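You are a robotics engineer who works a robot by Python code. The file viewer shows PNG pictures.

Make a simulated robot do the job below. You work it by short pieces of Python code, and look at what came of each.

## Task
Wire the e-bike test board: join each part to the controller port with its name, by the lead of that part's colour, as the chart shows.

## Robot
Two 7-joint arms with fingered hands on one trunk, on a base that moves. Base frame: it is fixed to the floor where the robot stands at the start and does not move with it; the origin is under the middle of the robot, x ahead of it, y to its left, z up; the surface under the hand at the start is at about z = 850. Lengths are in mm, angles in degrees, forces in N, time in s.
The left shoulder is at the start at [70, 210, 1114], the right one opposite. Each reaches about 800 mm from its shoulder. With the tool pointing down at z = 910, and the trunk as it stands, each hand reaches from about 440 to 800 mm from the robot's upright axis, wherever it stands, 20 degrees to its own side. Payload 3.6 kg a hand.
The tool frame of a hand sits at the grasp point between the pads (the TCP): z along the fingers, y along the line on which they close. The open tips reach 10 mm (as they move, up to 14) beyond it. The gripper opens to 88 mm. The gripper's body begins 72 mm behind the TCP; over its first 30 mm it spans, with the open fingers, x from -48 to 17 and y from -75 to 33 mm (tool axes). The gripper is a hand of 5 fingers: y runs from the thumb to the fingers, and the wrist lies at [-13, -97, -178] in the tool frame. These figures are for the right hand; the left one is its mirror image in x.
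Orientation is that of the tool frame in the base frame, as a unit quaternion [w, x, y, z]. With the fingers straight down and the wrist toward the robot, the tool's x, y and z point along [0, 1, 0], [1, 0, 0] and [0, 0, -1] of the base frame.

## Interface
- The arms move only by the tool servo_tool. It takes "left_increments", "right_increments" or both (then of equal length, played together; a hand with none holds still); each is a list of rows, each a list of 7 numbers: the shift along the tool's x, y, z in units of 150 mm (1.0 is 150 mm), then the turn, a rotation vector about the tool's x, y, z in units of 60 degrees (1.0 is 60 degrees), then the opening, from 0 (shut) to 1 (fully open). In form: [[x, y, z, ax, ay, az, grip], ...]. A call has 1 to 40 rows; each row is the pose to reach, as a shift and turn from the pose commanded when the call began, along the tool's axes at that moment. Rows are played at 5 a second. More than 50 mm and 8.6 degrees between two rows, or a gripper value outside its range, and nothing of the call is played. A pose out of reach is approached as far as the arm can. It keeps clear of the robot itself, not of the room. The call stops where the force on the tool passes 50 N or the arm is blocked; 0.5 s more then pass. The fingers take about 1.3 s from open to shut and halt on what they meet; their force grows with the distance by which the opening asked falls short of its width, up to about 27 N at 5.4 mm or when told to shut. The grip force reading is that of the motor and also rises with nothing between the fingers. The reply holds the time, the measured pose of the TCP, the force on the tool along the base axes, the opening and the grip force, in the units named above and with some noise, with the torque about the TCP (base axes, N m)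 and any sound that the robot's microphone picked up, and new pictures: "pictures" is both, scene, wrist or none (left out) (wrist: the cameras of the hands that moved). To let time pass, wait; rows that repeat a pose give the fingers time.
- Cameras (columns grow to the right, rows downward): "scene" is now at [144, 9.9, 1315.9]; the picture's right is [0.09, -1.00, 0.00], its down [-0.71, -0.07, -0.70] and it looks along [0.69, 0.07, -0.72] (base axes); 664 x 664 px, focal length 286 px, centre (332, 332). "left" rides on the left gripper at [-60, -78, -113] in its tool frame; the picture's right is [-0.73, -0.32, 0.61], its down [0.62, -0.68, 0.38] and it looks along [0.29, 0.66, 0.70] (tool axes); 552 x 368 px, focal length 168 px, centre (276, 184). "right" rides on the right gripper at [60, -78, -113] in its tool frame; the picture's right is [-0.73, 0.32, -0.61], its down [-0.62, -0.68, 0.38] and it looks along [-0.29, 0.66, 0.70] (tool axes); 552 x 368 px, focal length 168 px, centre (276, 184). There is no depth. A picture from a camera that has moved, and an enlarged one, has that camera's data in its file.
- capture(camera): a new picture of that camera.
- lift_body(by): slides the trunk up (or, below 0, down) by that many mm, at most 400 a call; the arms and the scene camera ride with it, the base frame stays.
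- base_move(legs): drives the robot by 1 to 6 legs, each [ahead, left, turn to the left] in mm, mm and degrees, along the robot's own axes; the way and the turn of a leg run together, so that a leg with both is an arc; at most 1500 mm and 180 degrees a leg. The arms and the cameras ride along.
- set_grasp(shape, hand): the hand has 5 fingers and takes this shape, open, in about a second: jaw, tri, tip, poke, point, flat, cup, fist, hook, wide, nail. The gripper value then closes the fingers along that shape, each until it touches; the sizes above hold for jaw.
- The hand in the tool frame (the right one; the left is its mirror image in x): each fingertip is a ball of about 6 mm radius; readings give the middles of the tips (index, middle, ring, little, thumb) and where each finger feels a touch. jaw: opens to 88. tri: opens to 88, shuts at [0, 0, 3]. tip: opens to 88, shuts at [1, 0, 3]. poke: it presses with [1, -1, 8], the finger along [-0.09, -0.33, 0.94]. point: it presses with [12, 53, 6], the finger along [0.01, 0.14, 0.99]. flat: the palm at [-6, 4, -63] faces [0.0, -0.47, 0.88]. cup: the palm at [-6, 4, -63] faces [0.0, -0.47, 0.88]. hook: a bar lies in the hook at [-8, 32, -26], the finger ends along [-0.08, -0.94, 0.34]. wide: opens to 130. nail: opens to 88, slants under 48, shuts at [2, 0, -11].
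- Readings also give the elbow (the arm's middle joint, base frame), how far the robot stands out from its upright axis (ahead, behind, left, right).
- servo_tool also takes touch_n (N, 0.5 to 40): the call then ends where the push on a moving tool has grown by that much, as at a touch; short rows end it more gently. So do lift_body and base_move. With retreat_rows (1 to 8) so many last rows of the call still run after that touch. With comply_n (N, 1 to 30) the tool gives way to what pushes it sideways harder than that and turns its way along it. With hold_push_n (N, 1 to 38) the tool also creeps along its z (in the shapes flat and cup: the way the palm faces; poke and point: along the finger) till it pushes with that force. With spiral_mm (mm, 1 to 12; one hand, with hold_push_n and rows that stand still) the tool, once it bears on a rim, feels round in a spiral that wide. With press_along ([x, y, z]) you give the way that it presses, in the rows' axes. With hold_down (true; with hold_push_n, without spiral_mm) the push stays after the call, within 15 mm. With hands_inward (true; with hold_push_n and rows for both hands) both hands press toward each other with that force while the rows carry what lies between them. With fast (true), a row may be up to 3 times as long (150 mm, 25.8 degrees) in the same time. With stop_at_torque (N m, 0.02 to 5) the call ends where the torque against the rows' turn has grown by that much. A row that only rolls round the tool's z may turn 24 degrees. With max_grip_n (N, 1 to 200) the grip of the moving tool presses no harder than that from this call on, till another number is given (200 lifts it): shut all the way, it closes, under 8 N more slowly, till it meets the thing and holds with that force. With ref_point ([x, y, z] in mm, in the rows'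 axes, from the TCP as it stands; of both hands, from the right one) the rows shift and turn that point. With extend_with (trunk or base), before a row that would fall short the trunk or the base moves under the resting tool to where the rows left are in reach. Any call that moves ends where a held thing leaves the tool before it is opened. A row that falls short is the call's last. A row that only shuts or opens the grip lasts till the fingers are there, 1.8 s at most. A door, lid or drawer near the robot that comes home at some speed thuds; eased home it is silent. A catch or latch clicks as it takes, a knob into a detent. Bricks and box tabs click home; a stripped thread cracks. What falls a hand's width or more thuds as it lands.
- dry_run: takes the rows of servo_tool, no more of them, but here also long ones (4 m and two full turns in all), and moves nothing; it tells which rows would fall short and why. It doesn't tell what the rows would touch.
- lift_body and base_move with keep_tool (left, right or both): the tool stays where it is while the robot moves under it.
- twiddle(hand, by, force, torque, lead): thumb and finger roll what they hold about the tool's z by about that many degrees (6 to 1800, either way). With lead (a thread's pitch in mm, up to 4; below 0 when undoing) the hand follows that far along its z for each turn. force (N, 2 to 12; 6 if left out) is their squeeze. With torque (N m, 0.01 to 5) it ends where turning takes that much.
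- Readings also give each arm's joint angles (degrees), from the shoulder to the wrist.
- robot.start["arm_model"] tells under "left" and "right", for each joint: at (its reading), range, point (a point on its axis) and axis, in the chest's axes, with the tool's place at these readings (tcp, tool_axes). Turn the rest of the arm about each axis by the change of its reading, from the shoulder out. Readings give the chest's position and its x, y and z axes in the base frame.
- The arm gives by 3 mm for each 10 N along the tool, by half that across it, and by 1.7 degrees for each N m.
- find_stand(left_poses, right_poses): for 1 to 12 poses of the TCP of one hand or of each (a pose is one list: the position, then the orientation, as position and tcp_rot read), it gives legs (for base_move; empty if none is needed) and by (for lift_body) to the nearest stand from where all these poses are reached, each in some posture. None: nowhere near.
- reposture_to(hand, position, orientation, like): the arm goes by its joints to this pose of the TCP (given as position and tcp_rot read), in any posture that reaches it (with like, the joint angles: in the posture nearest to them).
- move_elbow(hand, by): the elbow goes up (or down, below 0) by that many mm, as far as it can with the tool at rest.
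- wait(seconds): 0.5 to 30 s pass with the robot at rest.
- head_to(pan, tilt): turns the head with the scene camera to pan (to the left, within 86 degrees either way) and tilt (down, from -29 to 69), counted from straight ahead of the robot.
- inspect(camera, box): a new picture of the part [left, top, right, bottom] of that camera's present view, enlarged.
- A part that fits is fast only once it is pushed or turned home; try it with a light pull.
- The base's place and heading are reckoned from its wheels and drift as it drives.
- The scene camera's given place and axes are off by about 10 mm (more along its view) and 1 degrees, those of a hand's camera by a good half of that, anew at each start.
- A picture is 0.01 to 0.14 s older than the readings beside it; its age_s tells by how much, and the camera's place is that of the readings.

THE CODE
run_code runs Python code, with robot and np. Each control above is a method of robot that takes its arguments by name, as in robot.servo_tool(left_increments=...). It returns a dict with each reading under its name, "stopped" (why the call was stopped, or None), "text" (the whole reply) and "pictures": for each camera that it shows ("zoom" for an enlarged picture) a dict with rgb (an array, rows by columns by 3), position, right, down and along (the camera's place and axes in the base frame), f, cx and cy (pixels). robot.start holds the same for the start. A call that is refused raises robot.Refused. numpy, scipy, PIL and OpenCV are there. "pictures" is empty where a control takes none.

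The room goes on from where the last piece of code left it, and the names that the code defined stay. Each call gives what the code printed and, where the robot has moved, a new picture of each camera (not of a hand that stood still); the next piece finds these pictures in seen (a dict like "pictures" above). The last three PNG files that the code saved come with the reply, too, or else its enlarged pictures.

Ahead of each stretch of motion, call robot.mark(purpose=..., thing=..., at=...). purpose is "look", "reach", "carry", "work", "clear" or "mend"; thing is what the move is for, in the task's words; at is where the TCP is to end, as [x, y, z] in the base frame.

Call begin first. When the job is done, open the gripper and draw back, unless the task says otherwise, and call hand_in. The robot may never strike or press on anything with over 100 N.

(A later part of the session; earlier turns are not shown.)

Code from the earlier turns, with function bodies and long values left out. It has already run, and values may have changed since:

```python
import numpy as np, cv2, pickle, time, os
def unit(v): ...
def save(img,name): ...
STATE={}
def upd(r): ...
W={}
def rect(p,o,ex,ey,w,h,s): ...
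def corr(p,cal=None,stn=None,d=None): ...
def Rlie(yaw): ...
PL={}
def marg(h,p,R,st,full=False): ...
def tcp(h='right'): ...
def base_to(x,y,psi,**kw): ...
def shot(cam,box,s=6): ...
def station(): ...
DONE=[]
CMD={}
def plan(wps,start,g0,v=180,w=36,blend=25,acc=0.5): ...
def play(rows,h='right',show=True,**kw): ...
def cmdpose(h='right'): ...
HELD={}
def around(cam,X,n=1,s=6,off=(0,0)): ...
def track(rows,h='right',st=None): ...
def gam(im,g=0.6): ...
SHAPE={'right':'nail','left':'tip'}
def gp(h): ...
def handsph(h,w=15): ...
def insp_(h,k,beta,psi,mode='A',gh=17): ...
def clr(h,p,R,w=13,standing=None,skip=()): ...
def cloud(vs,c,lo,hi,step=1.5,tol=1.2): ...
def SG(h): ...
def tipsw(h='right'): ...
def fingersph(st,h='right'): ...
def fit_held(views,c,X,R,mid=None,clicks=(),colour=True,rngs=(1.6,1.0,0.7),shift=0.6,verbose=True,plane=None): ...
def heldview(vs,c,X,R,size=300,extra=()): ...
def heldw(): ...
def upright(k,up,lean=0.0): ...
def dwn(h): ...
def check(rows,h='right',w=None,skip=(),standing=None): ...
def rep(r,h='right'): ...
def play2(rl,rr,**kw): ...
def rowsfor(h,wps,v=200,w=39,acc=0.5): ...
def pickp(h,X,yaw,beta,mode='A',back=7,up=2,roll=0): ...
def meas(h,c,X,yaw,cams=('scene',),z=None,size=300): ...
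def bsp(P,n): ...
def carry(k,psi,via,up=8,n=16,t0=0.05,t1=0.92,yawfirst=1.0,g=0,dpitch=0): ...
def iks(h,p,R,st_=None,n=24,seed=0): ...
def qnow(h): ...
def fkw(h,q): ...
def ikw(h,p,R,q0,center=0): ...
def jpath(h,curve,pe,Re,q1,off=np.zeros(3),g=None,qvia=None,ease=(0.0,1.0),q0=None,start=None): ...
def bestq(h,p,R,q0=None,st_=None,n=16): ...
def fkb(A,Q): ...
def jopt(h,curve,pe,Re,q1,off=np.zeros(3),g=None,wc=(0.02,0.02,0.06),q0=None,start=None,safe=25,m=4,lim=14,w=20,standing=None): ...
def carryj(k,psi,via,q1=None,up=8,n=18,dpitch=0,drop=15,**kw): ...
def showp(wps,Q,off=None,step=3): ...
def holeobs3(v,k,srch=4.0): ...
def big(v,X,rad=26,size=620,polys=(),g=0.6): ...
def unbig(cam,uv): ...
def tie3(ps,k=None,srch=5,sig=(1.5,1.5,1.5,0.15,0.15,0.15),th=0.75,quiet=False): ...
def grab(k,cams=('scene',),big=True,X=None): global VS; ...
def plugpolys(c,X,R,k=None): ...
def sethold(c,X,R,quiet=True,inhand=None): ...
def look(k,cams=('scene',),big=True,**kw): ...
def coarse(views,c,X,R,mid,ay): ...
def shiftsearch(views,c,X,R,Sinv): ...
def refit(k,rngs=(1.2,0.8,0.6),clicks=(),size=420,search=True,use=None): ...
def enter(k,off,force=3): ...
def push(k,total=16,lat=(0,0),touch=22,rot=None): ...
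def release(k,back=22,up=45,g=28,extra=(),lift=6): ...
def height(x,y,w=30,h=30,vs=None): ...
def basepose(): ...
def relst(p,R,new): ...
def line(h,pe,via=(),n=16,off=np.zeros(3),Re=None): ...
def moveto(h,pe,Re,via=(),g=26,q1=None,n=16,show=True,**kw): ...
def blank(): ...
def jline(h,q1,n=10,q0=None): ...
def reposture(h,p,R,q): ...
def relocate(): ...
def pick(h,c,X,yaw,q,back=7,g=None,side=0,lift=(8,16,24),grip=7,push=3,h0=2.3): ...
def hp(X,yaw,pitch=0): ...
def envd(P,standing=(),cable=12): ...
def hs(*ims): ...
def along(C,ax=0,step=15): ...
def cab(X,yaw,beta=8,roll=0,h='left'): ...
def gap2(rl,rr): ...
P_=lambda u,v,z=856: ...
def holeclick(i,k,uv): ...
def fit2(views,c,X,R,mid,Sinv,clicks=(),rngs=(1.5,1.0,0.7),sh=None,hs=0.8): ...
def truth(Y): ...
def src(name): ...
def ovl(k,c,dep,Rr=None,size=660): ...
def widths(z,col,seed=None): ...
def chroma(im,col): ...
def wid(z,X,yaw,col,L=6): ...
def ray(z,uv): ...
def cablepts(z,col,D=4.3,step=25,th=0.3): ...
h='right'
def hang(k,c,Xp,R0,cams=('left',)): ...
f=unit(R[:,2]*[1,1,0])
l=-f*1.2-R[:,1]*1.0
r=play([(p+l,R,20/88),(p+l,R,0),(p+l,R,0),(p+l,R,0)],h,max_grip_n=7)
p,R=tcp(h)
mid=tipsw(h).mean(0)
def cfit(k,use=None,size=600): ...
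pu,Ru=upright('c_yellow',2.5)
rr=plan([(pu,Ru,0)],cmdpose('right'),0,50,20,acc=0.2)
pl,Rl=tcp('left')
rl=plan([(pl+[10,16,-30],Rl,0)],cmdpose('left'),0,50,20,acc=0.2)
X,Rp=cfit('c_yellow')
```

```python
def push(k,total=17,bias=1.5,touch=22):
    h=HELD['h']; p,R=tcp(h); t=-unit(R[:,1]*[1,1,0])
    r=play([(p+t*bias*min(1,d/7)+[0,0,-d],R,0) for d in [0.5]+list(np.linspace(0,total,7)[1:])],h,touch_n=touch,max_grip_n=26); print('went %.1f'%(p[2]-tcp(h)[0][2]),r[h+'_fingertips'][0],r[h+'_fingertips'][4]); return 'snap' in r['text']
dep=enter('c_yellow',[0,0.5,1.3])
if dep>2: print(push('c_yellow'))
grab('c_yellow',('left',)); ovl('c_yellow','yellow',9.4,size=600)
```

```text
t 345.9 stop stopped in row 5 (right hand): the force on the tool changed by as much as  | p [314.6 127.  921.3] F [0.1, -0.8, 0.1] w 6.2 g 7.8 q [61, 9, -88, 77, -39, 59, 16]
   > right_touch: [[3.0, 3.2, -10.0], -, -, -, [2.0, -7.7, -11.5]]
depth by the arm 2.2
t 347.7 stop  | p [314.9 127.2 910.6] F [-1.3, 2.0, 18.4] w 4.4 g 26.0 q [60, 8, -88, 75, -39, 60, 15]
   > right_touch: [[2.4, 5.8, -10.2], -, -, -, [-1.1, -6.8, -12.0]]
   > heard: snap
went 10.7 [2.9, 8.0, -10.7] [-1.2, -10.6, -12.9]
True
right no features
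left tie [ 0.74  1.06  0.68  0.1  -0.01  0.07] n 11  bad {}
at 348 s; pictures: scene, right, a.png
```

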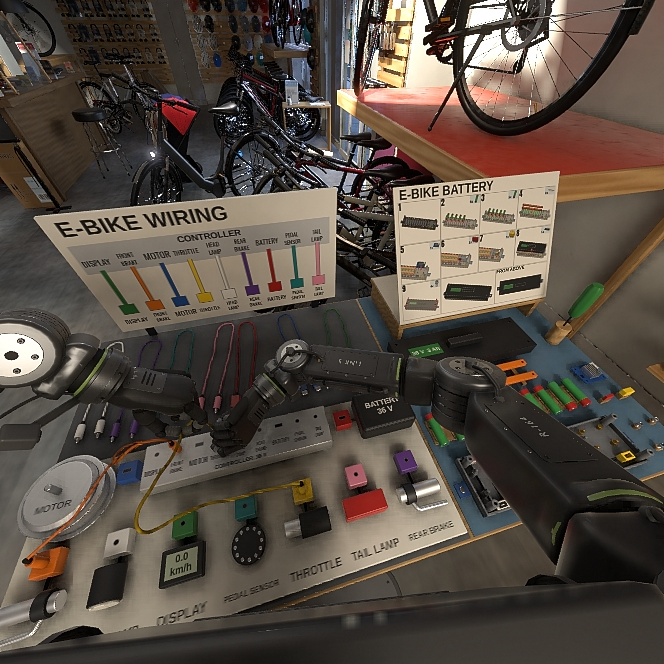

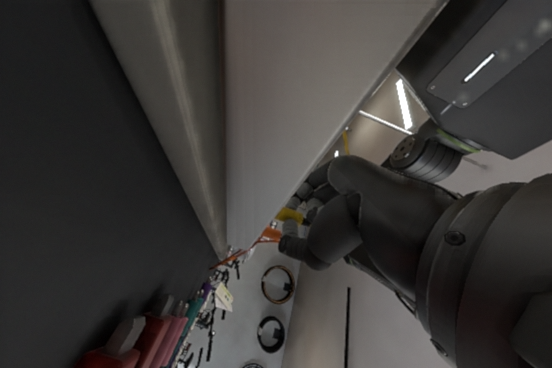

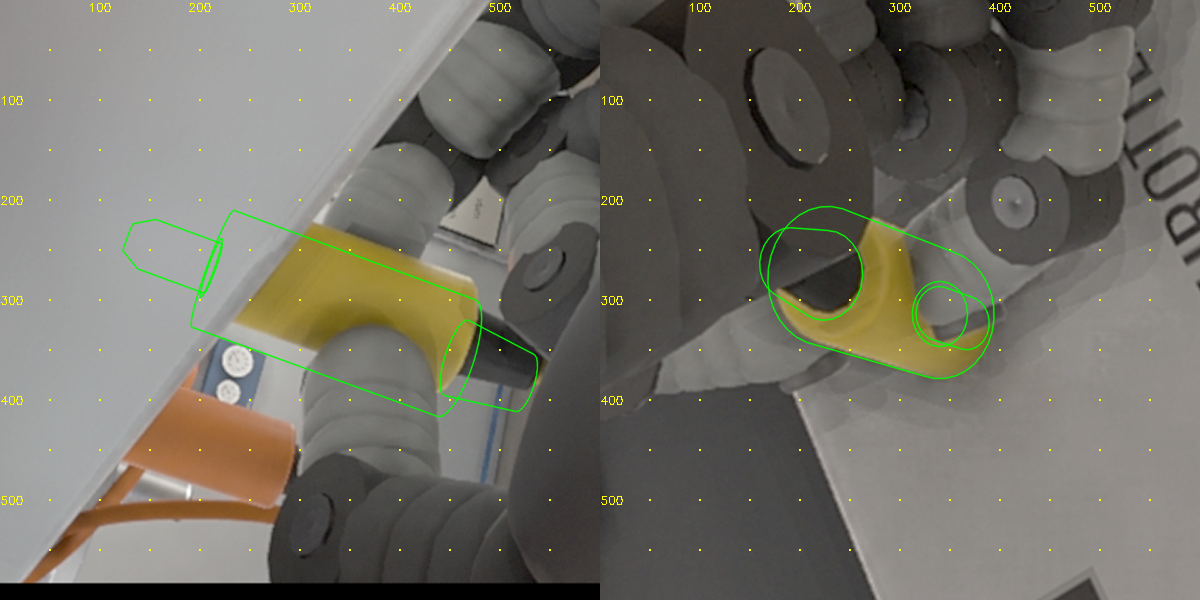

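```python
if 'c_yellow' not in DONE: DONE.append('c_yellow')
import time
def opts(k,standing,betas=(16,22),hs_=('left','right'),psis=range(-110,111,10),gh=14):
    for h in hs_:
        for be in betas:
            o=[]
            for psi in psis:
                p,R=insp_(h,k,be,psi,gh=gh); c=clr(h,p,R,20,standing=standing,skip=(k,))[0]
                o.append('%d:%d%s'%(psi,c[0],'' if c[0]>3 else c[1][:7]) if c[0]>-12 else None)
            print(k,h,be,' '.join(x for x in o if x))
t0=time.time()
opts('c_green',DONE); opts('p_green',DONE+['c_green'])
print(time.time()-t0); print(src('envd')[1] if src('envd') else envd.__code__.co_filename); blank()
```

```text
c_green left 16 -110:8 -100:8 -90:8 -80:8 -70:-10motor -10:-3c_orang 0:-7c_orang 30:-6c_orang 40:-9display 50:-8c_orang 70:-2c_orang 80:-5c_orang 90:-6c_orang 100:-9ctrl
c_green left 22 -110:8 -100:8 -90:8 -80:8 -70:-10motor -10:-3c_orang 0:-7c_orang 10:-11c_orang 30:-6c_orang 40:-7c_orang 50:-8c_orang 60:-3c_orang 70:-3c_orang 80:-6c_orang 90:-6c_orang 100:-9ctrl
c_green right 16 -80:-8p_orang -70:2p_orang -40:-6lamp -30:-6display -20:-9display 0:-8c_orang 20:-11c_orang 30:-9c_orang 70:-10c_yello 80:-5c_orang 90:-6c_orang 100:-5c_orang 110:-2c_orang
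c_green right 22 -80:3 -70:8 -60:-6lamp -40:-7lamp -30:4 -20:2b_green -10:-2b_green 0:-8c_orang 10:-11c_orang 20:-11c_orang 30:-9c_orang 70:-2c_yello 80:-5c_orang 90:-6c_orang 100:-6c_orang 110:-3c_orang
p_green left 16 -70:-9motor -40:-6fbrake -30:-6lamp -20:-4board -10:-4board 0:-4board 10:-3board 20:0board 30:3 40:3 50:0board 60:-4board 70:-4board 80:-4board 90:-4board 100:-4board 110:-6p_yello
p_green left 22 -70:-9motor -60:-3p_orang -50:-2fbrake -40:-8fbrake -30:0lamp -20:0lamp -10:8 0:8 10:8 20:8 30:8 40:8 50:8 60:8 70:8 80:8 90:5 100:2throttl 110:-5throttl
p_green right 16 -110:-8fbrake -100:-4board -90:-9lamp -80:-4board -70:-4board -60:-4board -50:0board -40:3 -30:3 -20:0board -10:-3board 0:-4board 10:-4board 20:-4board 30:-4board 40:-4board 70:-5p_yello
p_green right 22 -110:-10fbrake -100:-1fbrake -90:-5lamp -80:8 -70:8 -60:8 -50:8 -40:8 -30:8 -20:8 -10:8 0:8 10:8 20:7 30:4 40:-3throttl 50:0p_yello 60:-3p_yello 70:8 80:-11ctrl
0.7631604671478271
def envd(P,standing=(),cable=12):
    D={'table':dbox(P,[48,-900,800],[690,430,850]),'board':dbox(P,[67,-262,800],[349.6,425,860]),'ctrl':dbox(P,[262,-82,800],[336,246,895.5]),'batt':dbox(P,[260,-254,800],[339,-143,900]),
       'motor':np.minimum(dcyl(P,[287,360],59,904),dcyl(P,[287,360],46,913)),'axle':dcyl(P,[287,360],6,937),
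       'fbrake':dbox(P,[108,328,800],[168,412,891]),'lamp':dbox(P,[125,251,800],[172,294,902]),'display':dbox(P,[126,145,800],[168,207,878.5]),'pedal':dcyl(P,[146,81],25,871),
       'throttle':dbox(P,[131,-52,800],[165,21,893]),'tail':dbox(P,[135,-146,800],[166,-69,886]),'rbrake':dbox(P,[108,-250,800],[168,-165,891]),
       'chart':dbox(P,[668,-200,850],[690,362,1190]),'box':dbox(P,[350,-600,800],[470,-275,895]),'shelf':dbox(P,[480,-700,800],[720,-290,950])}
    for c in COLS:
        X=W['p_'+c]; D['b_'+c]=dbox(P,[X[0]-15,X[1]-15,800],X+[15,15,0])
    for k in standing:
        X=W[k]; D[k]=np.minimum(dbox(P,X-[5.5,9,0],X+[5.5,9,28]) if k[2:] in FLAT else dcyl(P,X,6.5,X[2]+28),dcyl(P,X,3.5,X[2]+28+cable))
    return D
at 348 s; pictures: a.png
```

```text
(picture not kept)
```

```python
print(STATE['stands out'],STATE['trunk travel left (down, up)'],station())
def okbase(x,y,a): return x<=-10 and (y<=75 or x<-75-(y-75)*1.0)
def scan(poses,xs=range(-400,-9,40),ys=range(-160,281,40),As=range(-60,61,15),zs=(1130,1200),top=8,cons=True):
    out=[]
    for x in xs:
        for y in ys:
            for a in As:
                if cons and not okbase(x,y,a): continue
                for z in zs:
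                    ms=[]
                    for h,alts in poses:
                        m=max(marg(h,p,R,(x,y,a,z)) for p,R in alts); ms.append(m)
                        if m<4: break
                    if len(ms)==len(poses) and min(ms)>=4: out.append((min(ms),x,y,a,z,ms))
    out.sort(key=lambda o:-o[0]); return out
t0=time.time()
o=scan([('left',[insp_('left','c_green',22,-82)])],zs=(1200,)); print(len(o),o[:10],time.time()-t0)
o=scan([('right',[insp_('right','c_green',22,-31)])],zs=(1200,)); print(len(o),o[:10])
o=scan([('right',[insp_('right','c_green',22,-72)])],zs=(1200,)); print(len(o),o[:10])
blank()
```

```text
[518.0, 267.0, 574.0, 285.0] [-734.0, 206.0] (np.float64(-72.76409080899296), np.float64(1.480032579616929), np.float64(-10.374465724121999), np.float64(1198.3))
20 [(11, -40, 40, -30, 1200, [11]), (9, -40, 40, -15, 1200, [9]), (8, -200, 160, -30, 1200, [8]), (8, -160, 120, -30, 1200, [8]), (8, -120, 80, -30, 1200, [8]), (8, -40, 40, 0, 1200, [8]), (7, -200, 160, -45, 1200, [7]), (7, -160, 120, -15, 1200, [7]), (7, -120, 80, -15, 1200, [7]), (7, -80, 40, -30, 1200, [7])] 0.7143738269805908
173 [(37, -400, 280, 0, 1200, [37]), (34, -360, 280, 0, 1200, [34]), (32, -400, 280, 15, 1200, [32]), (31, -360, 240, 0, 1200, [31]), (30, -400, -160, 60, 1200, [30]), (30, -400, 240, 0, 1200, [30]), (30, -400, 240, 15, 1200, [30]), (30, -400, 280, 45, 1200, [30]), (29, -400, 120, 15, 1200, [29]), (29, -360, 200, 0, 1200, [29])]
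48 [(20, -400, 280, 60, 1200, [20]), (18, -400, 240, 60, 1200, [18]), (17, -400, 200, 60, 1200, [17]), (17, -360, 280, 60, 1200, [17]), (16, -400, 0, 60, 1200, [16]), (16, -400, 160, 60, 1200, [16]), (15, -400, 120, 60, 1200, [15]), (15, -360, 240, 60, 1200, [15]), (14, -400, 80, 60, 1200, [14]), (13, -400, -40, 60, 1200, [13])]
at 348 s; pictures: a.png
```

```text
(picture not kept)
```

```python
G0=(np.array([415.5,-114.3,856]),-16); G1=(np.array([409,-199,856]),27.6); B0=(np.array([414,-53,856]),7); B1=(np.array([416,-84,856]),4)
def mm(h,alts,st): return max(marg(h,p,R,st) for p,R in alts)
def table(items,stands):
    print(' '*24,*['%8s'%n for n,_,_ in items])
    for st in stands: print('%24s'%(str(st)),*['%8d'%mm(h,alts,st) for n,h,alts in items])
SH0=dict(SHAPE)
items=[('G1L','left',[pickp('left',*G1,21)]),('G1R','right',[pickp('right',*G1,21)]),('G0R','right',[pickp('right',*G0,21)]),('G0cabL','left',[cab([490,-133,852],-14,b,0,'left') for b in (8,-10)]),
 ('cgR-31','right',[insp_('right','c_green',22,-31)]),('cgL-82','left',[insp_('left','c_green',22,-82)]),('pgL','left',[insp_('left','p_green',23,a) for a in (-10,10,30,50)]),('pgR','right',[insp_('right','p_green',23,a) for a in (-40,-10,20,70)]),
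 ('B0L','left',[pickp('left',*B0,28)]),('B1R','right',[pickp('right',*B1,28)]),('cbL','left',[insp_('left','c_blue',30,0)]),('cbR','right',[insp_('right','c_blue',30,0)]),('pbL','left',[insp_('left','p_blue',30,0)]),('pbR','right',[insp_('right','p_blue',30,0)])]
table(items,[(-73,0,-10,1198),(-40,40,-20,1198),(-40,60,-20,1130),(-40,60,-20,1260),(-130,40,0,1198),(-130,40,0,1130),(-200,40,0,1198),(-200,40,0,1130),(-200,100,0,1130),(-260,100,0,1198),(-260,100,0,1130),(-260,160,0,1130),(-260,160,-15,1130),(-320,160,0,1130),(-320,160,0,1200),(-340,40,15,1198)])
blank()
```

```text
G1L      G1R      G0R   G0cabL   cgR-31   cgL-82      pgL      pgR      B0L      B1R      cbL      cbR      pbL      pbR
     (-73, 0, -10, 1198)       34       -1       27       35       -1        0        0       31       29       -1        1       18       13       -1
    (-40, 40, -20, 1198)       44       -1       22       43       -1       12        0       31       31       -1       -1       19        5       -1
    (-40, 60, -20, 1130)       42       -1       21       40       -1       12       -1       27       23       -1       -1       15       -1       -1
    (-40, 60, -20, 1260)       37       -1       20       40       -1       14       11       34       34       -1        5       28       14        6
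     (-130, 40, 0, 1198)       -1       -1       20       -1       -1       -1        4       39       -1       -1       14       23       19       16
     (-130, 40, 0, 1130)       -1       -1       18       -1       -1       -1       -1       31       -1       -1        6       19       11       15
     (-200, 40, 0, 1198)       -1       -1       -1       -1        2       -1       13       43       -1       -1       27       34       32       15
     (-200, 40, 0, 1130)       -1       -1       -1       -1       -1       -1        3       46       -1       -1       20       31       24       16
    (-200, 100, 0, 1130)       -1       -1       -1       -1        1       -1        2       40       -1       -1       21       30       20       27
    (-260, 100, 0, 1198)       -1       -1       -1       -1       11       -1       22       35       -1       -1       41       46       41       24
    (-260, 100, 0, 1130)       -1       -1       -1       -1        8       -1       13       37       -1       -1       35       43       33       26
    (-260, 160, 0, 1130)       -1       -1       -1       -1       11       -1       15       33       -1       -1       38       37       32       37
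  (-260, 160, -15, 1130)       -1       -1       -1       -1       12       -1        4       32       -1       -1       25       37       21       17
    (-320, 160, 0, 1130)       -1       -1       -1       -1       17       -1       27       32       -1       -1       51       53       47       33
    (-320, 160, 0, 1200)       -1       -1       -1       -1       23       -1       35       41       -1       -1       48       50       55       30
    (-340, 40, 15, 1198)       -1       -1       -1       -1       19       -1       51       42       -1       -1       38       50       47       28
at 348 s; pictures: a.png
```

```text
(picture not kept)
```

```python
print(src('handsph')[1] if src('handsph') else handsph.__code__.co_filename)
for sh in ('tip','nail'):
    SHAPE['left']=SHAPE['right']=sh
    for k,sd in (('c_blue',DONE+['c_green','p_green']),('p_blue',DONE+['c_green','p_green']),('c_red',DONE+['c_purple','c_teal']),('c_red',DONE+['c_purple']),('p_red',DONE+['c_pink','p_pink','p_purple'])):
        for h in ('left','right'):
            o=[]
            for psi,w in ((0,18),(0,26),(90,12),(-90,12)):
                for be in (20,30,40):
                    p,R=insp_(h,k,be,psi,gh=14); c=clr(h,p,R,w,standing=sd,skip=(k,))[0]; o.append('%d/%d/%d:%d%s'%(psi,w,be,c[0],'' if c[0]>3 else c[1][:7]))
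            print(sh,k,h,' '.join(o))
SHAPE.update(SH0); blank()
```

```text
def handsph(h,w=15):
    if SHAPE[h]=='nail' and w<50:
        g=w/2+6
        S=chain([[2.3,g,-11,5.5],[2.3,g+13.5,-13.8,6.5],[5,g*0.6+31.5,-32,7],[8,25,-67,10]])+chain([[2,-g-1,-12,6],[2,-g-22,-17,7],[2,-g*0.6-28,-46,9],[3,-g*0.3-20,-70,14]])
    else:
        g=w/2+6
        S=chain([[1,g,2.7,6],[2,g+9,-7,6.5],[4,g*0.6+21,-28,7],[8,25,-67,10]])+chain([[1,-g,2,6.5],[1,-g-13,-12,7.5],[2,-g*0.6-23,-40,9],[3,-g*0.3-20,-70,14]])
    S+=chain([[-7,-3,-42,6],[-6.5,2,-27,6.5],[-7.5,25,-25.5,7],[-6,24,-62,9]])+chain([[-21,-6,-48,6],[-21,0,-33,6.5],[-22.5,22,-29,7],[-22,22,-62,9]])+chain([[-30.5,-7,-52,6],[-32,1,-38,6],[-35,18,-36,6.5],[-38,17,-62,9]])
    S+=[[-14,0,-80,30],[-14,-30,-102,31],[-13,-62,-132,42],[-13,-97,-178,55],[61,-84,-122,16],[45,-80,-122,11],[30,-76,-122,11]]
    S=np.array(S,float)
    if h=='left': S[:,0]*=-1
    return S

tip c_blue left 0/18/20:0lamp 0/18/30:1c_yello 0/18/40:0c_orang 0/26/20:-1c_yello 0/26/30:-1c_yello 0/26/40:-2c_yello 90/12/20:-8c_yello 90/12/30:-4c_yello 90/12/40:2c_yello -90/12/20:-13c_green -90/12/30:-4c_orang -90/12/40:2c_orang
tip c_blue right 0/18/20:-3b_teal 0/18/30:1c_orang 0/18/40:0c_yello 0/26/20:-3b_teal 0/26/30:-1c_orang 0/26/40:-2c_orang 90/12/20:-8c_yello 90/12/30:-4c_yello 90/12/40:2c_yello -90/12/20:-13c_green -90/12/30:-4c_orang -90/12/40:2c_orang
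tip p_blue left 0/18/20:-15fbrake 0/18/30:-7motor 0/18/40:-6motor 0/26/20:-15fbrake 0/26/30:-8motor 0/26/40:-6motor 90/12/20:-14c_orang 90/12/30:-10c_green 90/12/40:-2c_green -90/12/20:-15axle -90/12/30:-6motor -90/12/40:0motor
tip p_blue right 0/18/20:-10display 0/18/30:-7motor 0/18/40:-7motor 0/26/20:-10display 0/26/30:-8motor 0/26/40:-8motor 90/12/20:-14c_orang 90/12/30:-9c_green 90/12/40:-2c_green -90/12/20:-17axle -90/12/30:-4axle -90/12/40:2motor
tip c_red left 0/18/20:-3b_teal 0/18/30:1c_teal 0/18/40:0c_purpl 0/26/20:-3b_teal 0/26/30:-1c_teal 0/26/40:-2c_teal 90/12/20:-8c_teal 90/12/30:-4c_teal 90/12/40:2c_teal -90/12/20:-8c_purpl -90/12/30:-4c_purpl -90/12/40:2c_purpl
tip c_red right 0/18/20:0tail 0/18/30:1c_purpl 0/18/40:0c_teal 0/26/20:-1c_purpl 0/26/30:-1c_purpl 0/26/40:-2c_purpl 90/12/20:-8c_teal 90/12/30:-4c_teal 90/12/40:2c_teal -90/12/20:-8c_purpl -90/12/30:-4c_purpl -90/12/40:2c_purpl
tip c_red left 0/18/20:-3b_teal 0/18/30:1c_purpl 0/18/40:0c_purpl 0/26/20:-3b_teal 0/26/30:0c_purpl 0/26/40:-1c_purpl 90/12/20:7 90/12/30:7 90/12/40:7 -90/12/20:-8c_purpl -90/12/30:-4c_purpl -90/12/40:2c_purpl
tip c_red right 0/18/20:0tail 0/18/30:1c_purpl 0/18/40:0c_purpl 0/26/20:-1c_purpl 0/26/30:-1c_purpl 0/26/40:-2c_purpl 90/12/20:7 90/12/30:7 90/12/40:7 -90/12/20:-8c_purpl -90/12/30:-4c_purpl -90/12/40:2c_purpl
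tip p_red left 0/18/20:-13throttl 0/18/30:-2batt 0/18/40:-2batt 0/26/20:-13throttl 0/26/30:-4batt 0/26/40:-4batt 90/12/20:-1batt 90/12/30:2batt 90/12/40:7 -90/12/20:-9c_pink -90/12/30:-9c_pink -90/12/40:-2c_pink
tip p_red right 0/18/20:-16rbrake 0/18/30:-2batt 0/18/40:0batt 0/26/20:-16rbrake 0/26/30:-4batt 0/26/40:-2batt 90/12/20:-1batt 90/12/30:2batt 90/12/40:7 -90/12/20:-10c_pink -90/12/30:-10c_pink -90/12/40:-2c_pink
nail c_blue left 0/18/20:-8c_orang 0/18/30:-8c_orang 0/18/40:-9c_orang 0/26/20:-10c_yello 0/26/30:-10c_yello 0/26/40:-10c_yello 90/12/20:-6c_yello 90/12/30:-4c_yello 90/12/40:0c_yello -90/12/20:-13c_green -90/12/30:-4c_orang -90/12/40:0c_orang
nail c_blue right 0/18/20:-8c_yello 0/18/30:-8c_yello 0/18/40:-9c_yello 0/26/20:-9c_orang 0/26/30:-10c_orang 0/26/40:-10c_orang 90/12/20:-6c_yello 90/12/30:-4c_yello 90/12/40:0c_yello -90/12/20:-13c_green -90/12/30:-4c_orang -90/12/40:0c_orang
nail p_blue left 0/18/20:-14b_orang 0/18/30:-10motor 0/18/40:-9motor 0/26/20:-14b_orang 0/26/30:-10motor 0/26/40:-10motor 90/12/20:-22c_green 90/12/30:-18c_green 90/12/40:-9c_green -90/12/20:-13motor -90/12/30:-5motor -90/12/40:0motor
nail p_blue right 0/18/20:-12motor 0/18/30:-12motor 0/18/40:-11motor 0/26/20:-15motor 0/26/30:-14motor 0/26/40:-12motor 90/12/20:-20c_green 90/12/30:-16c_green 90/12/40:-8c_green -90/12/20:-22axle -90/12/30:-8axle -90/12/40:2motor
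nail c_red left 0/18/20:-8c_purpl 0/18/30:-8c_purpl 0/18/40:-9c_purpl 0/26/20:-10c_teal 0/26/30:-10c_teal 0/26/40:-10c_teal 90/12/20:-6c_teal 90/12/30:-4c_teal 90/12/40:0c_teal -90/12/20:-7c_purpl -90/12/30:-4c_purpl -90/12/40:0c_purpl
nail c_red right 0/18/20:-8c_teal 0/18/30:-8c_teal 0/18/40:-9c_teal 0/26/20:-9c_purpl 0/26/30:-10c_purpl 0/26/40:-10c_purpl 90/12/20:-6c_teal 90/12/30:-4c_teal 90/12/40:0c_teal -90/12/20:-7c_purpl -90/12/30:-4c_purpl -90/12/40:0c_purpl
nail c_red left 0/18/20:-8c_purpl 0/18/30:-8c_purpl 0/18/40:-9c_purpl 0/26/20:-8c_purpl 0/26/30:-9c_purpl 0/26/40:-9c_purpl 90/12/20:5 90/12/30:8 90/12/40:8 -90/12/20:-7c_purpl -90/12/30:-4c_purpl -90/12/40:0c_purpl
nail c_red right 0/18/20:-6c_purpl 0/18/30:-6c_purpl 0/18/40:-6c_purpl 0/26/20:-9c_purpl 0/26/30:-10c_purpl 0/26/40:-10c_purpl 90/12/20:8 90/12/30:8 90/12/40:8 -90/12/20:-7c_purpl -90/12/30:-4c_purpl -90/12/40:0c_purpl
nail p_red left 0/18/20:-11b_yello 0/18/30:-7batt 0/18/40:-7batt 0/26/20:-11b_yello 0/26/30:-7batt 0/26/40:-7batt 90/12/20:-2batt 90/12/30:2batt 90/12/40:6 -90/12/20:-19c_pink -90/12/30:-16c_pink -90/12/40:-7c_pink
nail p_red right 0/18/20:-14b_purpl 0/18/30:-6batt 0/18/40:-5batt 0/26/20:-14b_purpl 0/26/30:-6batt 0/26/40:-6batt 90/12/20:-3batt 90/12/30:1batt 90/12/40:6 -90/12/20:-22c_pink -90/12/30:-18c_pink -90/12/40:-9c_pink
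at 348 s; pictures: a.png
```

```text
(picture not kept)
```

```python
def withshape(sh,f):
    s0=dict(SHAPE); SHAPE['left']=SHAPE['right']=sh
    try: return f()
    finally: SHAPE.update(s0)
items=[('G1L','left',[pickp('left',*G1,21)]),('G0R','right',[pickp('right',*G0,21)]),('cgL-82','left',[insp_('left','c_green',22,-82,gh=25)]),
 ('pgL','left',[insp_('left','p_green',23,a,gh=25) for a in (-10,10,30,50)]),('pgR-40','right',[insp_('right','p_green',23,-40,gh=25)]),('pgR0','right',[insp_('right','p_green',23,0,gh=25)]),('pgR20','right',[insp_('right','p_green',23,20,gh=25)]),('pgR70','right',[insp_('right','p_green',23,70,gh=25)])]+withshape('tip',lambda:
 [('B0L','left',[pickp('left',*B0,35)]),('B1L','left',[pickp('left',*B1,35)]),('B1R','right',[pickp('right',*B1,35)]),('cbL','left',[insp_('left','c_blue',35,0,gh=25)]),('cbR','right',[insp_('right','c_blue',35,0,gh=25)]),('pbL','left',[insp_('left','p_blue',35,0,gh=25)]),('pbR','right',[insp_('right','p_blue',35,0,gh=25)])])
table(items,[(x,y,a,z) for x,y in ((-40,40),(-40,70),(-70,60),(-20,60)) for a in (-10,-25) for z in (1200,1260,1320)])
blank()
```

```text
G1L      G0R   cgL-82      pgL   pgR-40     pgR0    pgR20    pgR70      B0L      B1L      B1R      cbL      cbR      pbL      pbR
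    (-40, 40, -10, 1200)       29       27        9        0       -1        3       15       30       29       25       -1       -1       10        1        5
    (-40, 40, -10, 1260)       25       28       10       11        5       17       27       39       28       22       -1        2       20       11       10
    (-40, 40, -10, 1320)       19       26       10       21       10       32       38       38       22       -1       -1       14       33       22       10
    (-40, 40, -25, 1200)       48       18       11       -1       -1        8       19       26       31       31       -1       -1       18        2       -1
    (-40, 40, -25, 1260)       48       14       12       10        8       15       26       27       36       32       -1       -1       22       12        0
    (-40, 40, -25, 1320)       43       -1       12       19       10       29       33       25       34       32       -1       12       23       13        2
    (-40, 70, -10, 1200)       23       25       13        3       -1        5       12       26       29       24       -1       -1       12       -1       10
    (-40, 70, -10, 1260)       19       25       14       14       10       20       23       36       27       20       -1        2       21        8       14
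    (-40, 70, -10, 1320)        9       25       14       21       14       38       35       43        9       -1       -1       14       35       20       16
    (-40, 70, -25, 1200)       46       15       16        2        2       10       18       31       30       33       -1       -1       21       -1        1
    (-40, 70, -25, 1260)       42       10       14       10       10       18       28       32       36       34       -1       -1       27        8        5
    (-40, 70, -25, 1320)       37       -1       16       22       16       34       38       30       33       30       -1       11       28       13        8
    (-70, 60, -10, 1200)       22       23        9        1       -1        1       16       33       22       16       -1       -1       16        2        9
    (-70, 60, -10, 1260)       17       22       10       13       -1       11       26       42       18       -1       -1        5       25       12       13
    (-70, 60, -10, 1320)       -1        8        9       21       12       35       38       39       -1       -1       -1       16       35       23       13
    (-70, 60, -25, 1200)       46        2       11       -1        1        4       22       28       30       29       -1       -1       21        1       -1
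    (-70, 60, -25, 1260)       42       -1       10        9        6       20       31       27       31       28       -1        1       24       11        3
    (-70, 60, -25, 1320)       36       -1       11       22       12       30       34       25       28       22       -1       13       24       18        3
    (-20, 60, -10, 1200)       26       29       11        2       -1        9       12       24       31       29        0       -1        8       -1        7
    (-20, 60, -10, 1260)       23       30       15       13       10       21       23       34       30       26       -1        0       18        7       12
    (-20, 60, -10, 1320)       17       28       16       20       13       37       35       42       27        8       -1       12       35       19       15
    (-20, 60, -25, 1200)       48       21       17        1       -1        8       17       31       29       32       -1       -1       18       -1       -1
    (-20, 60, -25, 1260)       45       19       17       10       13       19       27       32       35       35       -1       -1       26        9        4
    (-20, 60, -25, 1320)       40       -1       17       23       16       34       38       30       38       35       -1       10       28       15        8
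at 348 s; pictures: a.png
```

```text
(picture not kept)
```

```python
for gh in (20,):
    for be in (16,22):
        print(be,[(psi,clr('left',*insp_('left','c_green',be,psi,gh=gh),20,standing=DONE+['p_blue','c_blue'],skip=('c_green',))[0]) for psi in (-75,-82,-90,-100)])
        print(be,[(psi,clr('left',*insp_('left','c_green',be,psi,gh=gh),20,standing=DONE,skip=('c_green',))[0]) for psi in (-70,-75,-82,-90,-100)])
vl=corr(shot('left',[138,138,414,368],3)); 
a1=around('scene',[330,250,910],1,4); wd=around('scene',[280,150,880],1,2.6); tie3([a1,wd],None,sig=(.6,.6,.6,.12,.12,.12)); a1=corr(a1)
C=cloud([a1,vl],'orange',[290,190,850],[420,330,975],step=1.5,tol=0.5); print(along(C,1,12))
save(hs(gam(vl['rgb']),gam(a1['rgb'])),'a')
```

```text
16 [(-75, (-2.9, 'p_blue', 65)), (-82, (-3.3, 'p_blue', 65)), (-90, (-2.2, 'p_blue', 65)), (-100, (-3.9, 'p_blue', 12))]
16 [(-70, (-10.1, 'motor', 69)), (-75, (1.8, 'motor', 69)), (-82, (14.3, 'ctrl', 4)), (-90, (14.3, 'ctrl', 4)), (-100, (14.3, 'ctrl', 4))]
22 [(-75, (1.5, 'motor', 69)), (-82, (2.5, 'p_blue', 65)), (-90, (3.1, 'p_blue', 65)), (-100, (-1.1, 'p_blue', 12))]
22 [(-70, (-10.5, 'motor', 69)), (-75, (1.5, 'motor', 69)), (-82, (14.5, 'ctrl', 0)), (-90, (14.5, 'ctrl', 0)), (-100, (14.5, 'ctrl', 0))]
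scene tie [ 0.35  0.17 -0.42 -0.01  0.03  0.  ] n 16  bad {}
[[302, 191, 970], [307, 191, 959], [311, 191, 901], [310, 191, 916], [309, 191, 927], [312, 190, 935], [311, 191, 947], [315, 191, 890], [318, 191, 909], [316, 191, 936], [318, 191, 927], [322, 191, 884], [323, 191, 892], [324, 191, 905], [324, 190, 911], [325, 192, 878], [326, 192, 884], [303, 202, 971], [308, 202, 961], [312, 202, 951], [317, 202, 940], [322, 202, 929], [325, 202, 919], [329, 202, 909], [332, 203, 899], [337, 202, 884], [340, 203, 878], [304, 214, 971], [308, 214, 962], [312, 214, 953], [317, 214, 944], [321, 214, 934], [325, 214, 925], [330, 214, 915], [334, 214, 904], [338, 214, 893], [342, 214, 882], [346, 215, 873], [350, 213, 857], [353, 214, 851], [350, 225, 868], [354, 225, 855], [357, 227, 850]]
at 348 s; pictures: a.png
```

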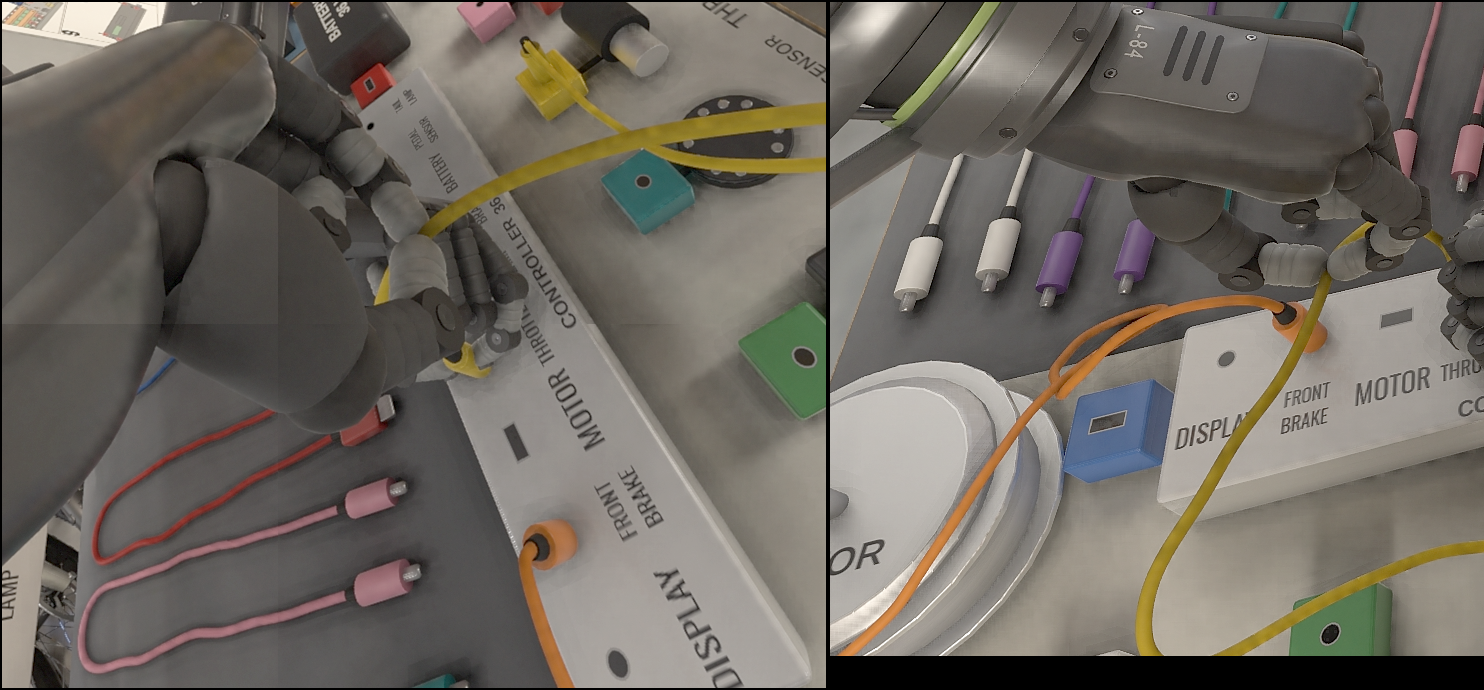

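```python
st=station()
for X_ in ([245,55,950],[245,50,975],[255,40,975],[240,60,1000]):
    print(X_,[(yw,be,marg('left',*cab(X_,yw,be,0,'left'),st)) for yw in (35,50) for be in (8,25)])
table(items,[(-25,60,-15,1290),(-25,60,-15,1310),(-20,60,-13,1310),(-20,60,-17,1300),(-20,45,-15,1310)])
blank()
```

```text
[245, 55, 950] [(35, 8, -1), (35, 25, 2), (50, 8, -1), (50, 25, -1)]
[245, 50, 975] [(35, 8, -1), (35, 25, 0), (50, 8, -1), (50, 25, -1)]
[255, 40, 975] [(35, 8, -1), (35, 25, 2), (50, 8, -1), (50, 25, -1)]
[240, 60, 1000] [(35, 8, -1), (35, 25, -1), (50, 8, -1), (50, 25, -1)]
                              G1L      G0R   cgL-82      pgL   pgR-40     pgR0    pgR20    pgR70      B0L      B1L      B1R      cbL      cbR      pbL      pbR
    (-25, 60, -15, 1290)       28       26       15       14       14       28       30       39       32       29       -1        5       29       13       12
    (-25, 60, -15, 1310)       26       25       15       18       15       33       34       38       31       26       -1        9       34       17       12
    (-20, 60, -13, 1310)       23       26       15       18       13       34       33       40       30       25       -1        9       34       17       13
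    (-20, 60, -17, 1300)       30       25       16       17       15       31       32       37       35       29       -1        7       32       15       11
    (-20, 45, -15, 1310)       29       27       13       19       12       31       36       36       32       29       -1        9       32       18        9
at 348 s; pictures: a.png
```

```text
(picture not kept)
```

```python
st2=(st[0],st[1],st[2],1310)
for X_ in ([245,55,950],[255,45,975],[280,35,985],[290,30,990]):
    print(X_,[(yw,be,ro,marg('left',*cab(X_,yw,be,ro,'left'),st),marg('left',*cab(X_,yw,be,ro,'left'),st2)) for yw in (30,45) for be,ro in ((8,0),(30,0),(20,-20),(20,20))])
blank()
```

```text
[245, 55, 950] [(30, 8, 0, -1, 9), (30, 30, 0, 6, 20), (30, 20, -20, 1, 18), (30, 20, 20, 7, 18), (45, 8, 0, -1, 5), (45, 30, 0, 0, 14), (45, 20, -20, -1, 12), (45, 20, 20, 3, 14)]
[255, 45, 975] [(30, 8, 0, -1, 7), (30, 30, 0, 7, 18), (30, 20, -20, 0, 15), (30, 20, 20, 8, 17), (45, 8, 0, -1, 3), (45, 30, 0, 0, 12), (45, 20, -20, -1, 9), (45, 20, 20, 4, 13)]
[280, 35, 985] [(30, 8, 0, 1, 10), (30, 30, 0, 11, 22), (30, 20, -20, 4, 17), (30, 20, 20, 14, 21), (45, 8, 0, -1, 6), (45, 30, 0, 4, 15), (45, 20, -20, -1, 11), (45, 20, 20, 9, 17)]
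[290, 30, 990] [(30, 8, 0, 3, 12), (30, 30, 0, 13, 23), (30, 20, -20, 5, 18), (30, 20, 20, 16, 23), (45, 8, 0, -1, 7), (45, 30, 0, 6, 16), (45, 20, -20, -1, 12), (45, 20, 20, 12, 19)]
at 348 s; pictures: a.png
```

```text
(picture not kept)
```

```python
h='right'; p,R=tcp(h); f=unit(R[:,2]*[1,1,0]); p0=p+[0,0,6]; p1=p0-f*22+[0,0,8]; p2=p0-f*60+[0,0,35]
pe,Re=pickp('right',[325,-340,985],-10,15); q1=bestq(h,pe,Re)
wps,Q=jopt(h,bsp([p2,p2+[-10,-100,40],pe+[-10,100,20],pe],16),pe,Re,q1,g=list(np.linspace(28,20,16)),start=(p2,R)); showp(wps,Q,np.zeros(3),4)
WR=[(p1,R,28,90),(p2,R,28,160)]+wps
rr=plan(WR,(p0,R),28/88,220,39,acc=0.4); check(rr,h); t_=track(rr,h)
pl,Rl=cab([262,58,975],27,28,15,'left'); WL=moveto('left',pl,Rl,via=[[268,90,1010]],g=0,n=8)
rl=rowsfor('left',WL,v=100); t_=track(rl,'left'); rl0=[(*cmdpose('left'),0)]*5; gap2(rl0+rl,rr); print(len(rl),len(rr))
blank()
```

```text
goal q [(9, [104, 57, -121, 86, -39, 72, 107]), (9, [105, 57, -123, 86, -38, 72, 106])]
   [309. -32. 976.] z [ 0.2  0.7 -0.6] [74, 37, -93, 101, -31, 55, 43]
   [ 312. -135.  986.] z [ 0.1  0.5 -0.9] [86, 51, -102, 105, -30, 56, 66]
   [ 324. -235.  986.] z [-0.   0.3 -1. ] [98, 58, -112, 100, -33, 62, 88]
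   [ 331. -340.  975.] z [-0.3  0.  -1. ] [104, 57, -121, 86, -39, 72, 107]
rows 19 clear [(7.5, 'c_yellow', 30, 0), (22.7, 'ctrl', 69, 2), (40.6, 'batt', 69, 4)] | dry: every row is in reach 
track: max err 0.0 min margin 8 end q [ 102.   58. -118.   86.  -41.   73.  108.] max step 8.0
goal q [(12, [87, 64, -101, 132, 99, -52, 21]), (12, [89, 63, -103, 132, 99, -51, 21])]
   [276.  86. 999.] z [-0.4  0.  -0.9] [88, 69, -94, 130, 110, -58, -7]
   [258.  58. 964.] z [-0.5 -0.  -0.9] [87, 64, -101, 132, 99, -52, 21]
track: max err 0.0 min margin 10 end q [ 85.  64. -99. 132.  98. -53.  21.] max step 11.0
hands gap 51
8 19
at 348 s; pictures: scene, a.png
```

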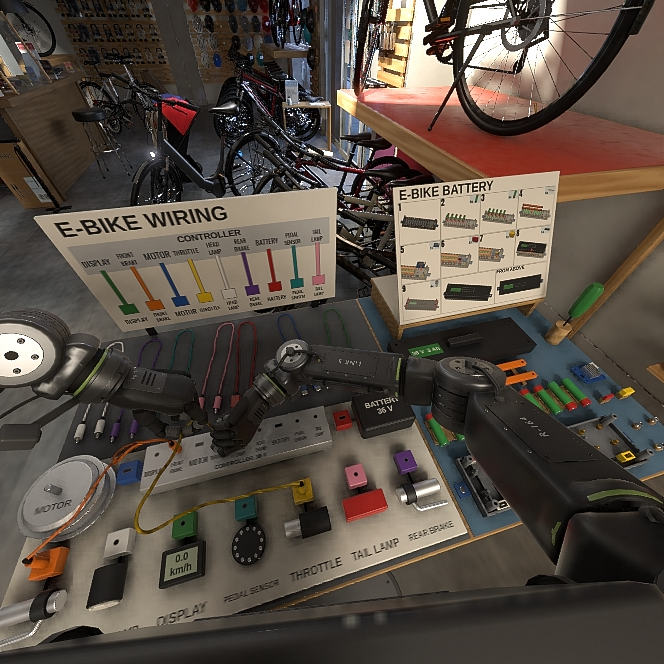

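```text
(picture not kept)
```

```python
pe,Re=pickp('right',[340,-300,990],-5,8); q1=bestq(h,pe,Re)
wps,Q=jopt(h,bsp([p2,p2+[-10,-100,40],pe+[-10,100,20],pe],16),pe,Re,q1,g=list(np.linspace(28,20,16)),start=(p2,R))
WR=[(p1,R,28,90),(p2,R,28,160)]+wps
robot.mark(purpose='clear',thing='yellow plug in the controller, and its cable',at=[float(x) for x in pe])
play([(p0,R,0.04),(p0,R,28/88)],h,max_grip_n=200)
rr=rowsfor(h,WR,v=220,acc=0.4); t_=track(rr,h)
rl=[(*cmdpose('left'),0)]*6+rowsfor('left',WL,v=90); rl+=[(rl[-1][0],rl[-1][1],0)]*2
pl2,Rl2=rl[-1][:2]; rl+=[(pl2,Rl2,g_/88) for g_ in (8,16,22)]+[(pl2+[3,0,8*i],Rl2,22/88) for i in (1,2,3)]
gap2(rl,rr); play2(rl,rr,max_grip_n=200)
v1=around('scene',[250,50,900],1,2.4); save(gam(v1['rgb']),'a')
```

```text
goal q [(16, [105, 54, -120, 92, -41, 65, 106]), (15, [104, 55, -118, 92, -43, 66, 107])]
t 349.6 stop  | p [316.7 128.1 910.8] F [0.8, 0.1, 0.3] w 27.9 g 0.1 q [60, 8, -88, 75, -39, 60, 15]
track: max err 0.0 min margin 15 end q [ 104.   56. -117.   92.  -43.   66.  108.] max step 7.0
hands gap 52
t 355.8 stop  | p [262.4  57.9 986.5] F [-0.6, 0.0, -0.2] w 21.8 g 0.0 q [88, 65, -95, 133, 102, -57, 23]
t 355.8 stop  | p [ 346.2 -300.3  981.1] F [-0.4, -0.1, 0.0] w 21.1 g 0.0 q [102, 57, -114, 93, -46, 68, 110]
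at 356 s; pictures: scene, right, left, a.png
```

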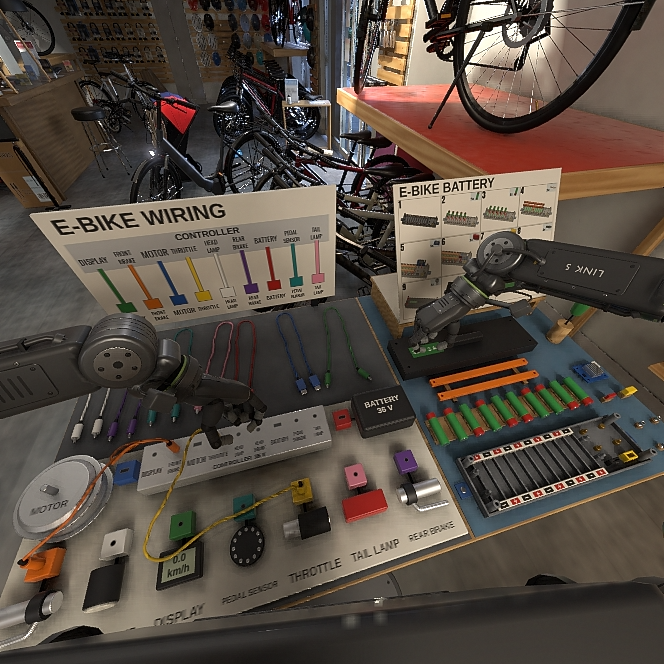

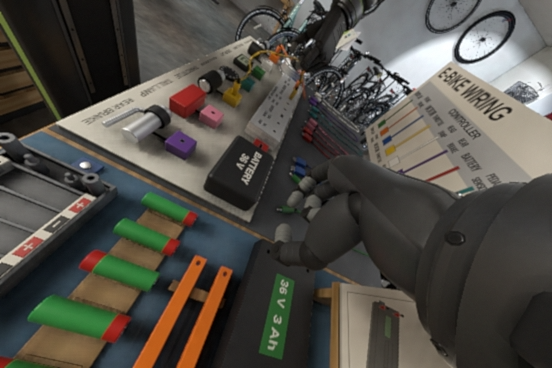

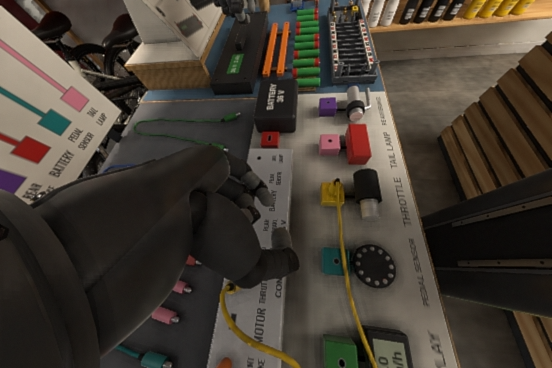

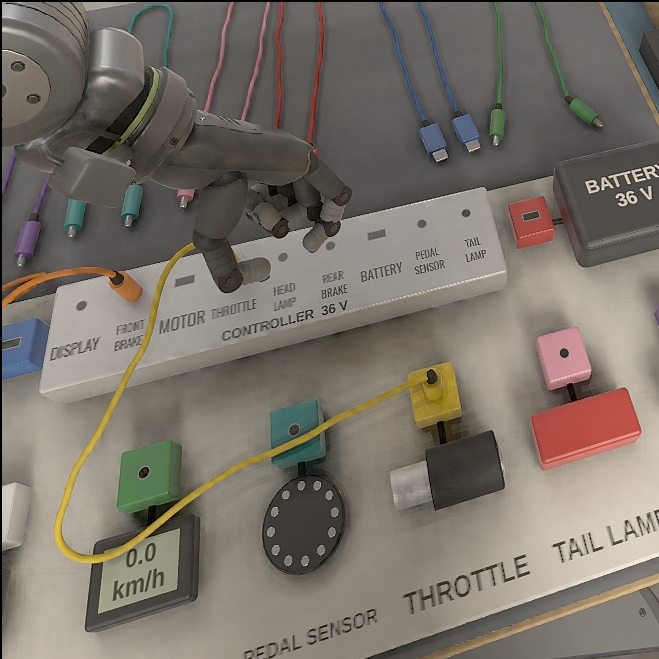

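```python
print(station(),basepose())
robot.mark(purpose='reach',thing='green lead (stand for it)',at=[409,-199,875])
r=upd(robot.lift_body(by=float(1308-station()[3]))); CMD.clear(); print(r['stopped'],station())
base_to(-21,60,-15); CMD.clear(); relocate(); print(station(),basepose(),tcp('left')[0],tcp('right')[0])
blank()
```

```text
(np.float64(-69.96539284549901), np.float64(0.47639434343077036), np.float64(-10.374465724121999), np.float64(1194.0)) (np.float64(-71.06474208061806), np.float64(0.9778235600138734), np.float64(-10.374465724121999))
None (np.float64(-69.26734294425043), np.float64(-1.024514159898744), np.float64(-10.374465724121999), np.float64(1308.5))
base [-21.4, 60.9, -14.8] None
located [-0.96  0.76 -0.02] n 18 res 0.03 0.04 d [ 0.12 -0.09 -0.15  0.01  0.01  0.  ]
(np.float64(-19.352919173644484), np.float64(57.66591275155052), np.float64(-14.819577101310477), np.float64(1308.6)) (np.float64(-22.35151809055787), np.float64(61.766937566823636), np.float64(-14.819577101310477)) [ 316.46   90.75 1101.  ] [ 370.43 -275.07 1093.5 ]
at 360 s; pictures: scene, right, left, a.png
```

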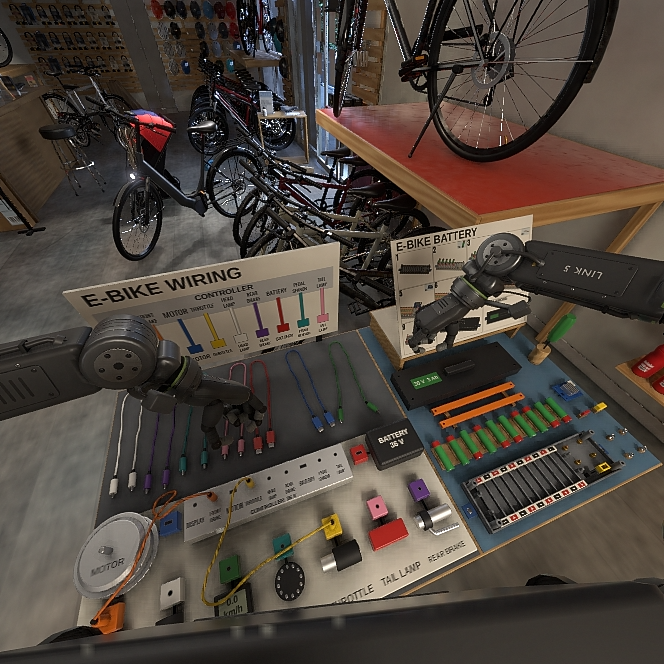

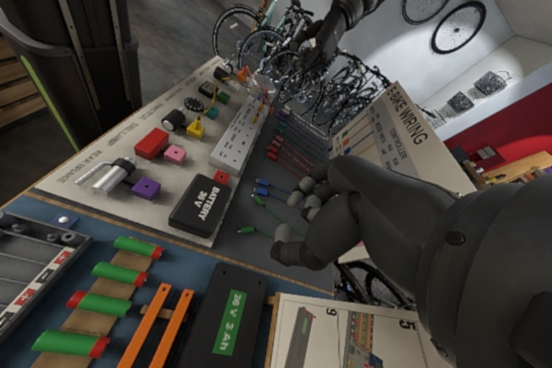

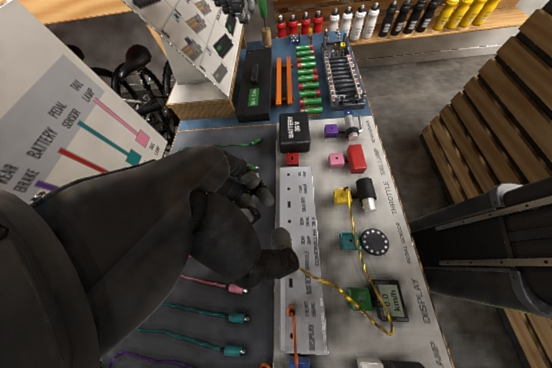

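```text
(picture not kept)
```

```python
def scn(X,s=6,wide=None):
    z=around('scene',X,1,s); wd=around('scene',np.array([np.clip(X[0]-40,220,300),np.clip(X[1],-100,260),880.]),1,2.6); tie3([z,wd],None,sig=(.6,.6,.6,.12,.12,.12)); return corr(z)
def topview(z,cx,cy,w=200,hh=150,s=5,zz=856):
    im=gam(rect(z,[cx,cy,zz],[0,-1,0],[-1,0,0],w,hh,s)).copy(); H,Wd=im.shape[:2]
    xs=range(int((cx-hh/2)//20+1)*20,int(cx+hh/2),20); ys=range(int((cy-w/2)//20+1)*20,int(cy+w/2),20)
    for x in xs:
        for y in ys:
            u=int(Wd//2-(y-cy)*s); v=int(H//2-(x-cx)*s); cv2.circle(im,(u,v),2,(255,255,0),-1)
            if y==ys[-1]: cv2.putText(im,str(x),(u+4,v),0,0.5,(255,255,0))
            if x==xs[0]: cv2.putText(im,str(y),(u,v+16),0,0.5,(255,255,0))
    return im
a=scn([425,-125,856])
def fl(vs,c,X,yaw):
    X2,R2=fit_held(vs,c,np.array(X,float),Rlie(yaw),colour=True,plane=X[2],shift=0.01,verbose=False); return X2,np.degrees(np.arctan2(-R2[1,2],-R2[0,2]))
HELD['h']='left'
for key,c,(X,yw) in ((('green',0),'green',G0),(('green',1),'green',G1),(('blue',0),'blue',(B0[0]-[0,0,1],7)),(('blue',1),'blue',(B1[0]-[0,0,1],4))):
    PL[key]=fl([a],c,X,yw); print(key,PL[key])
save(topview(a,440,-125,240,150),'a')
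```

```text
scene tie [ 0.85 -0.03 -0.25 -0.    0.07  0.02] n 12  bad {}
('green', 0) (array([ 415.76, -114.24,  855.97]), np.float64(-17.509004273468193))
('green', 1) (array([ 408.66, -199.46,  855.98]), np.float64(28.884711425764163))
('blue', 0) (array([415.19, -52.08, 854.98]), np.float64(9.428695559582753))
('blue', 1) (array([417.81, -84.12, 854.98]), np.float64(7.914563713593616))
at 360 s; pictures: a.png
```

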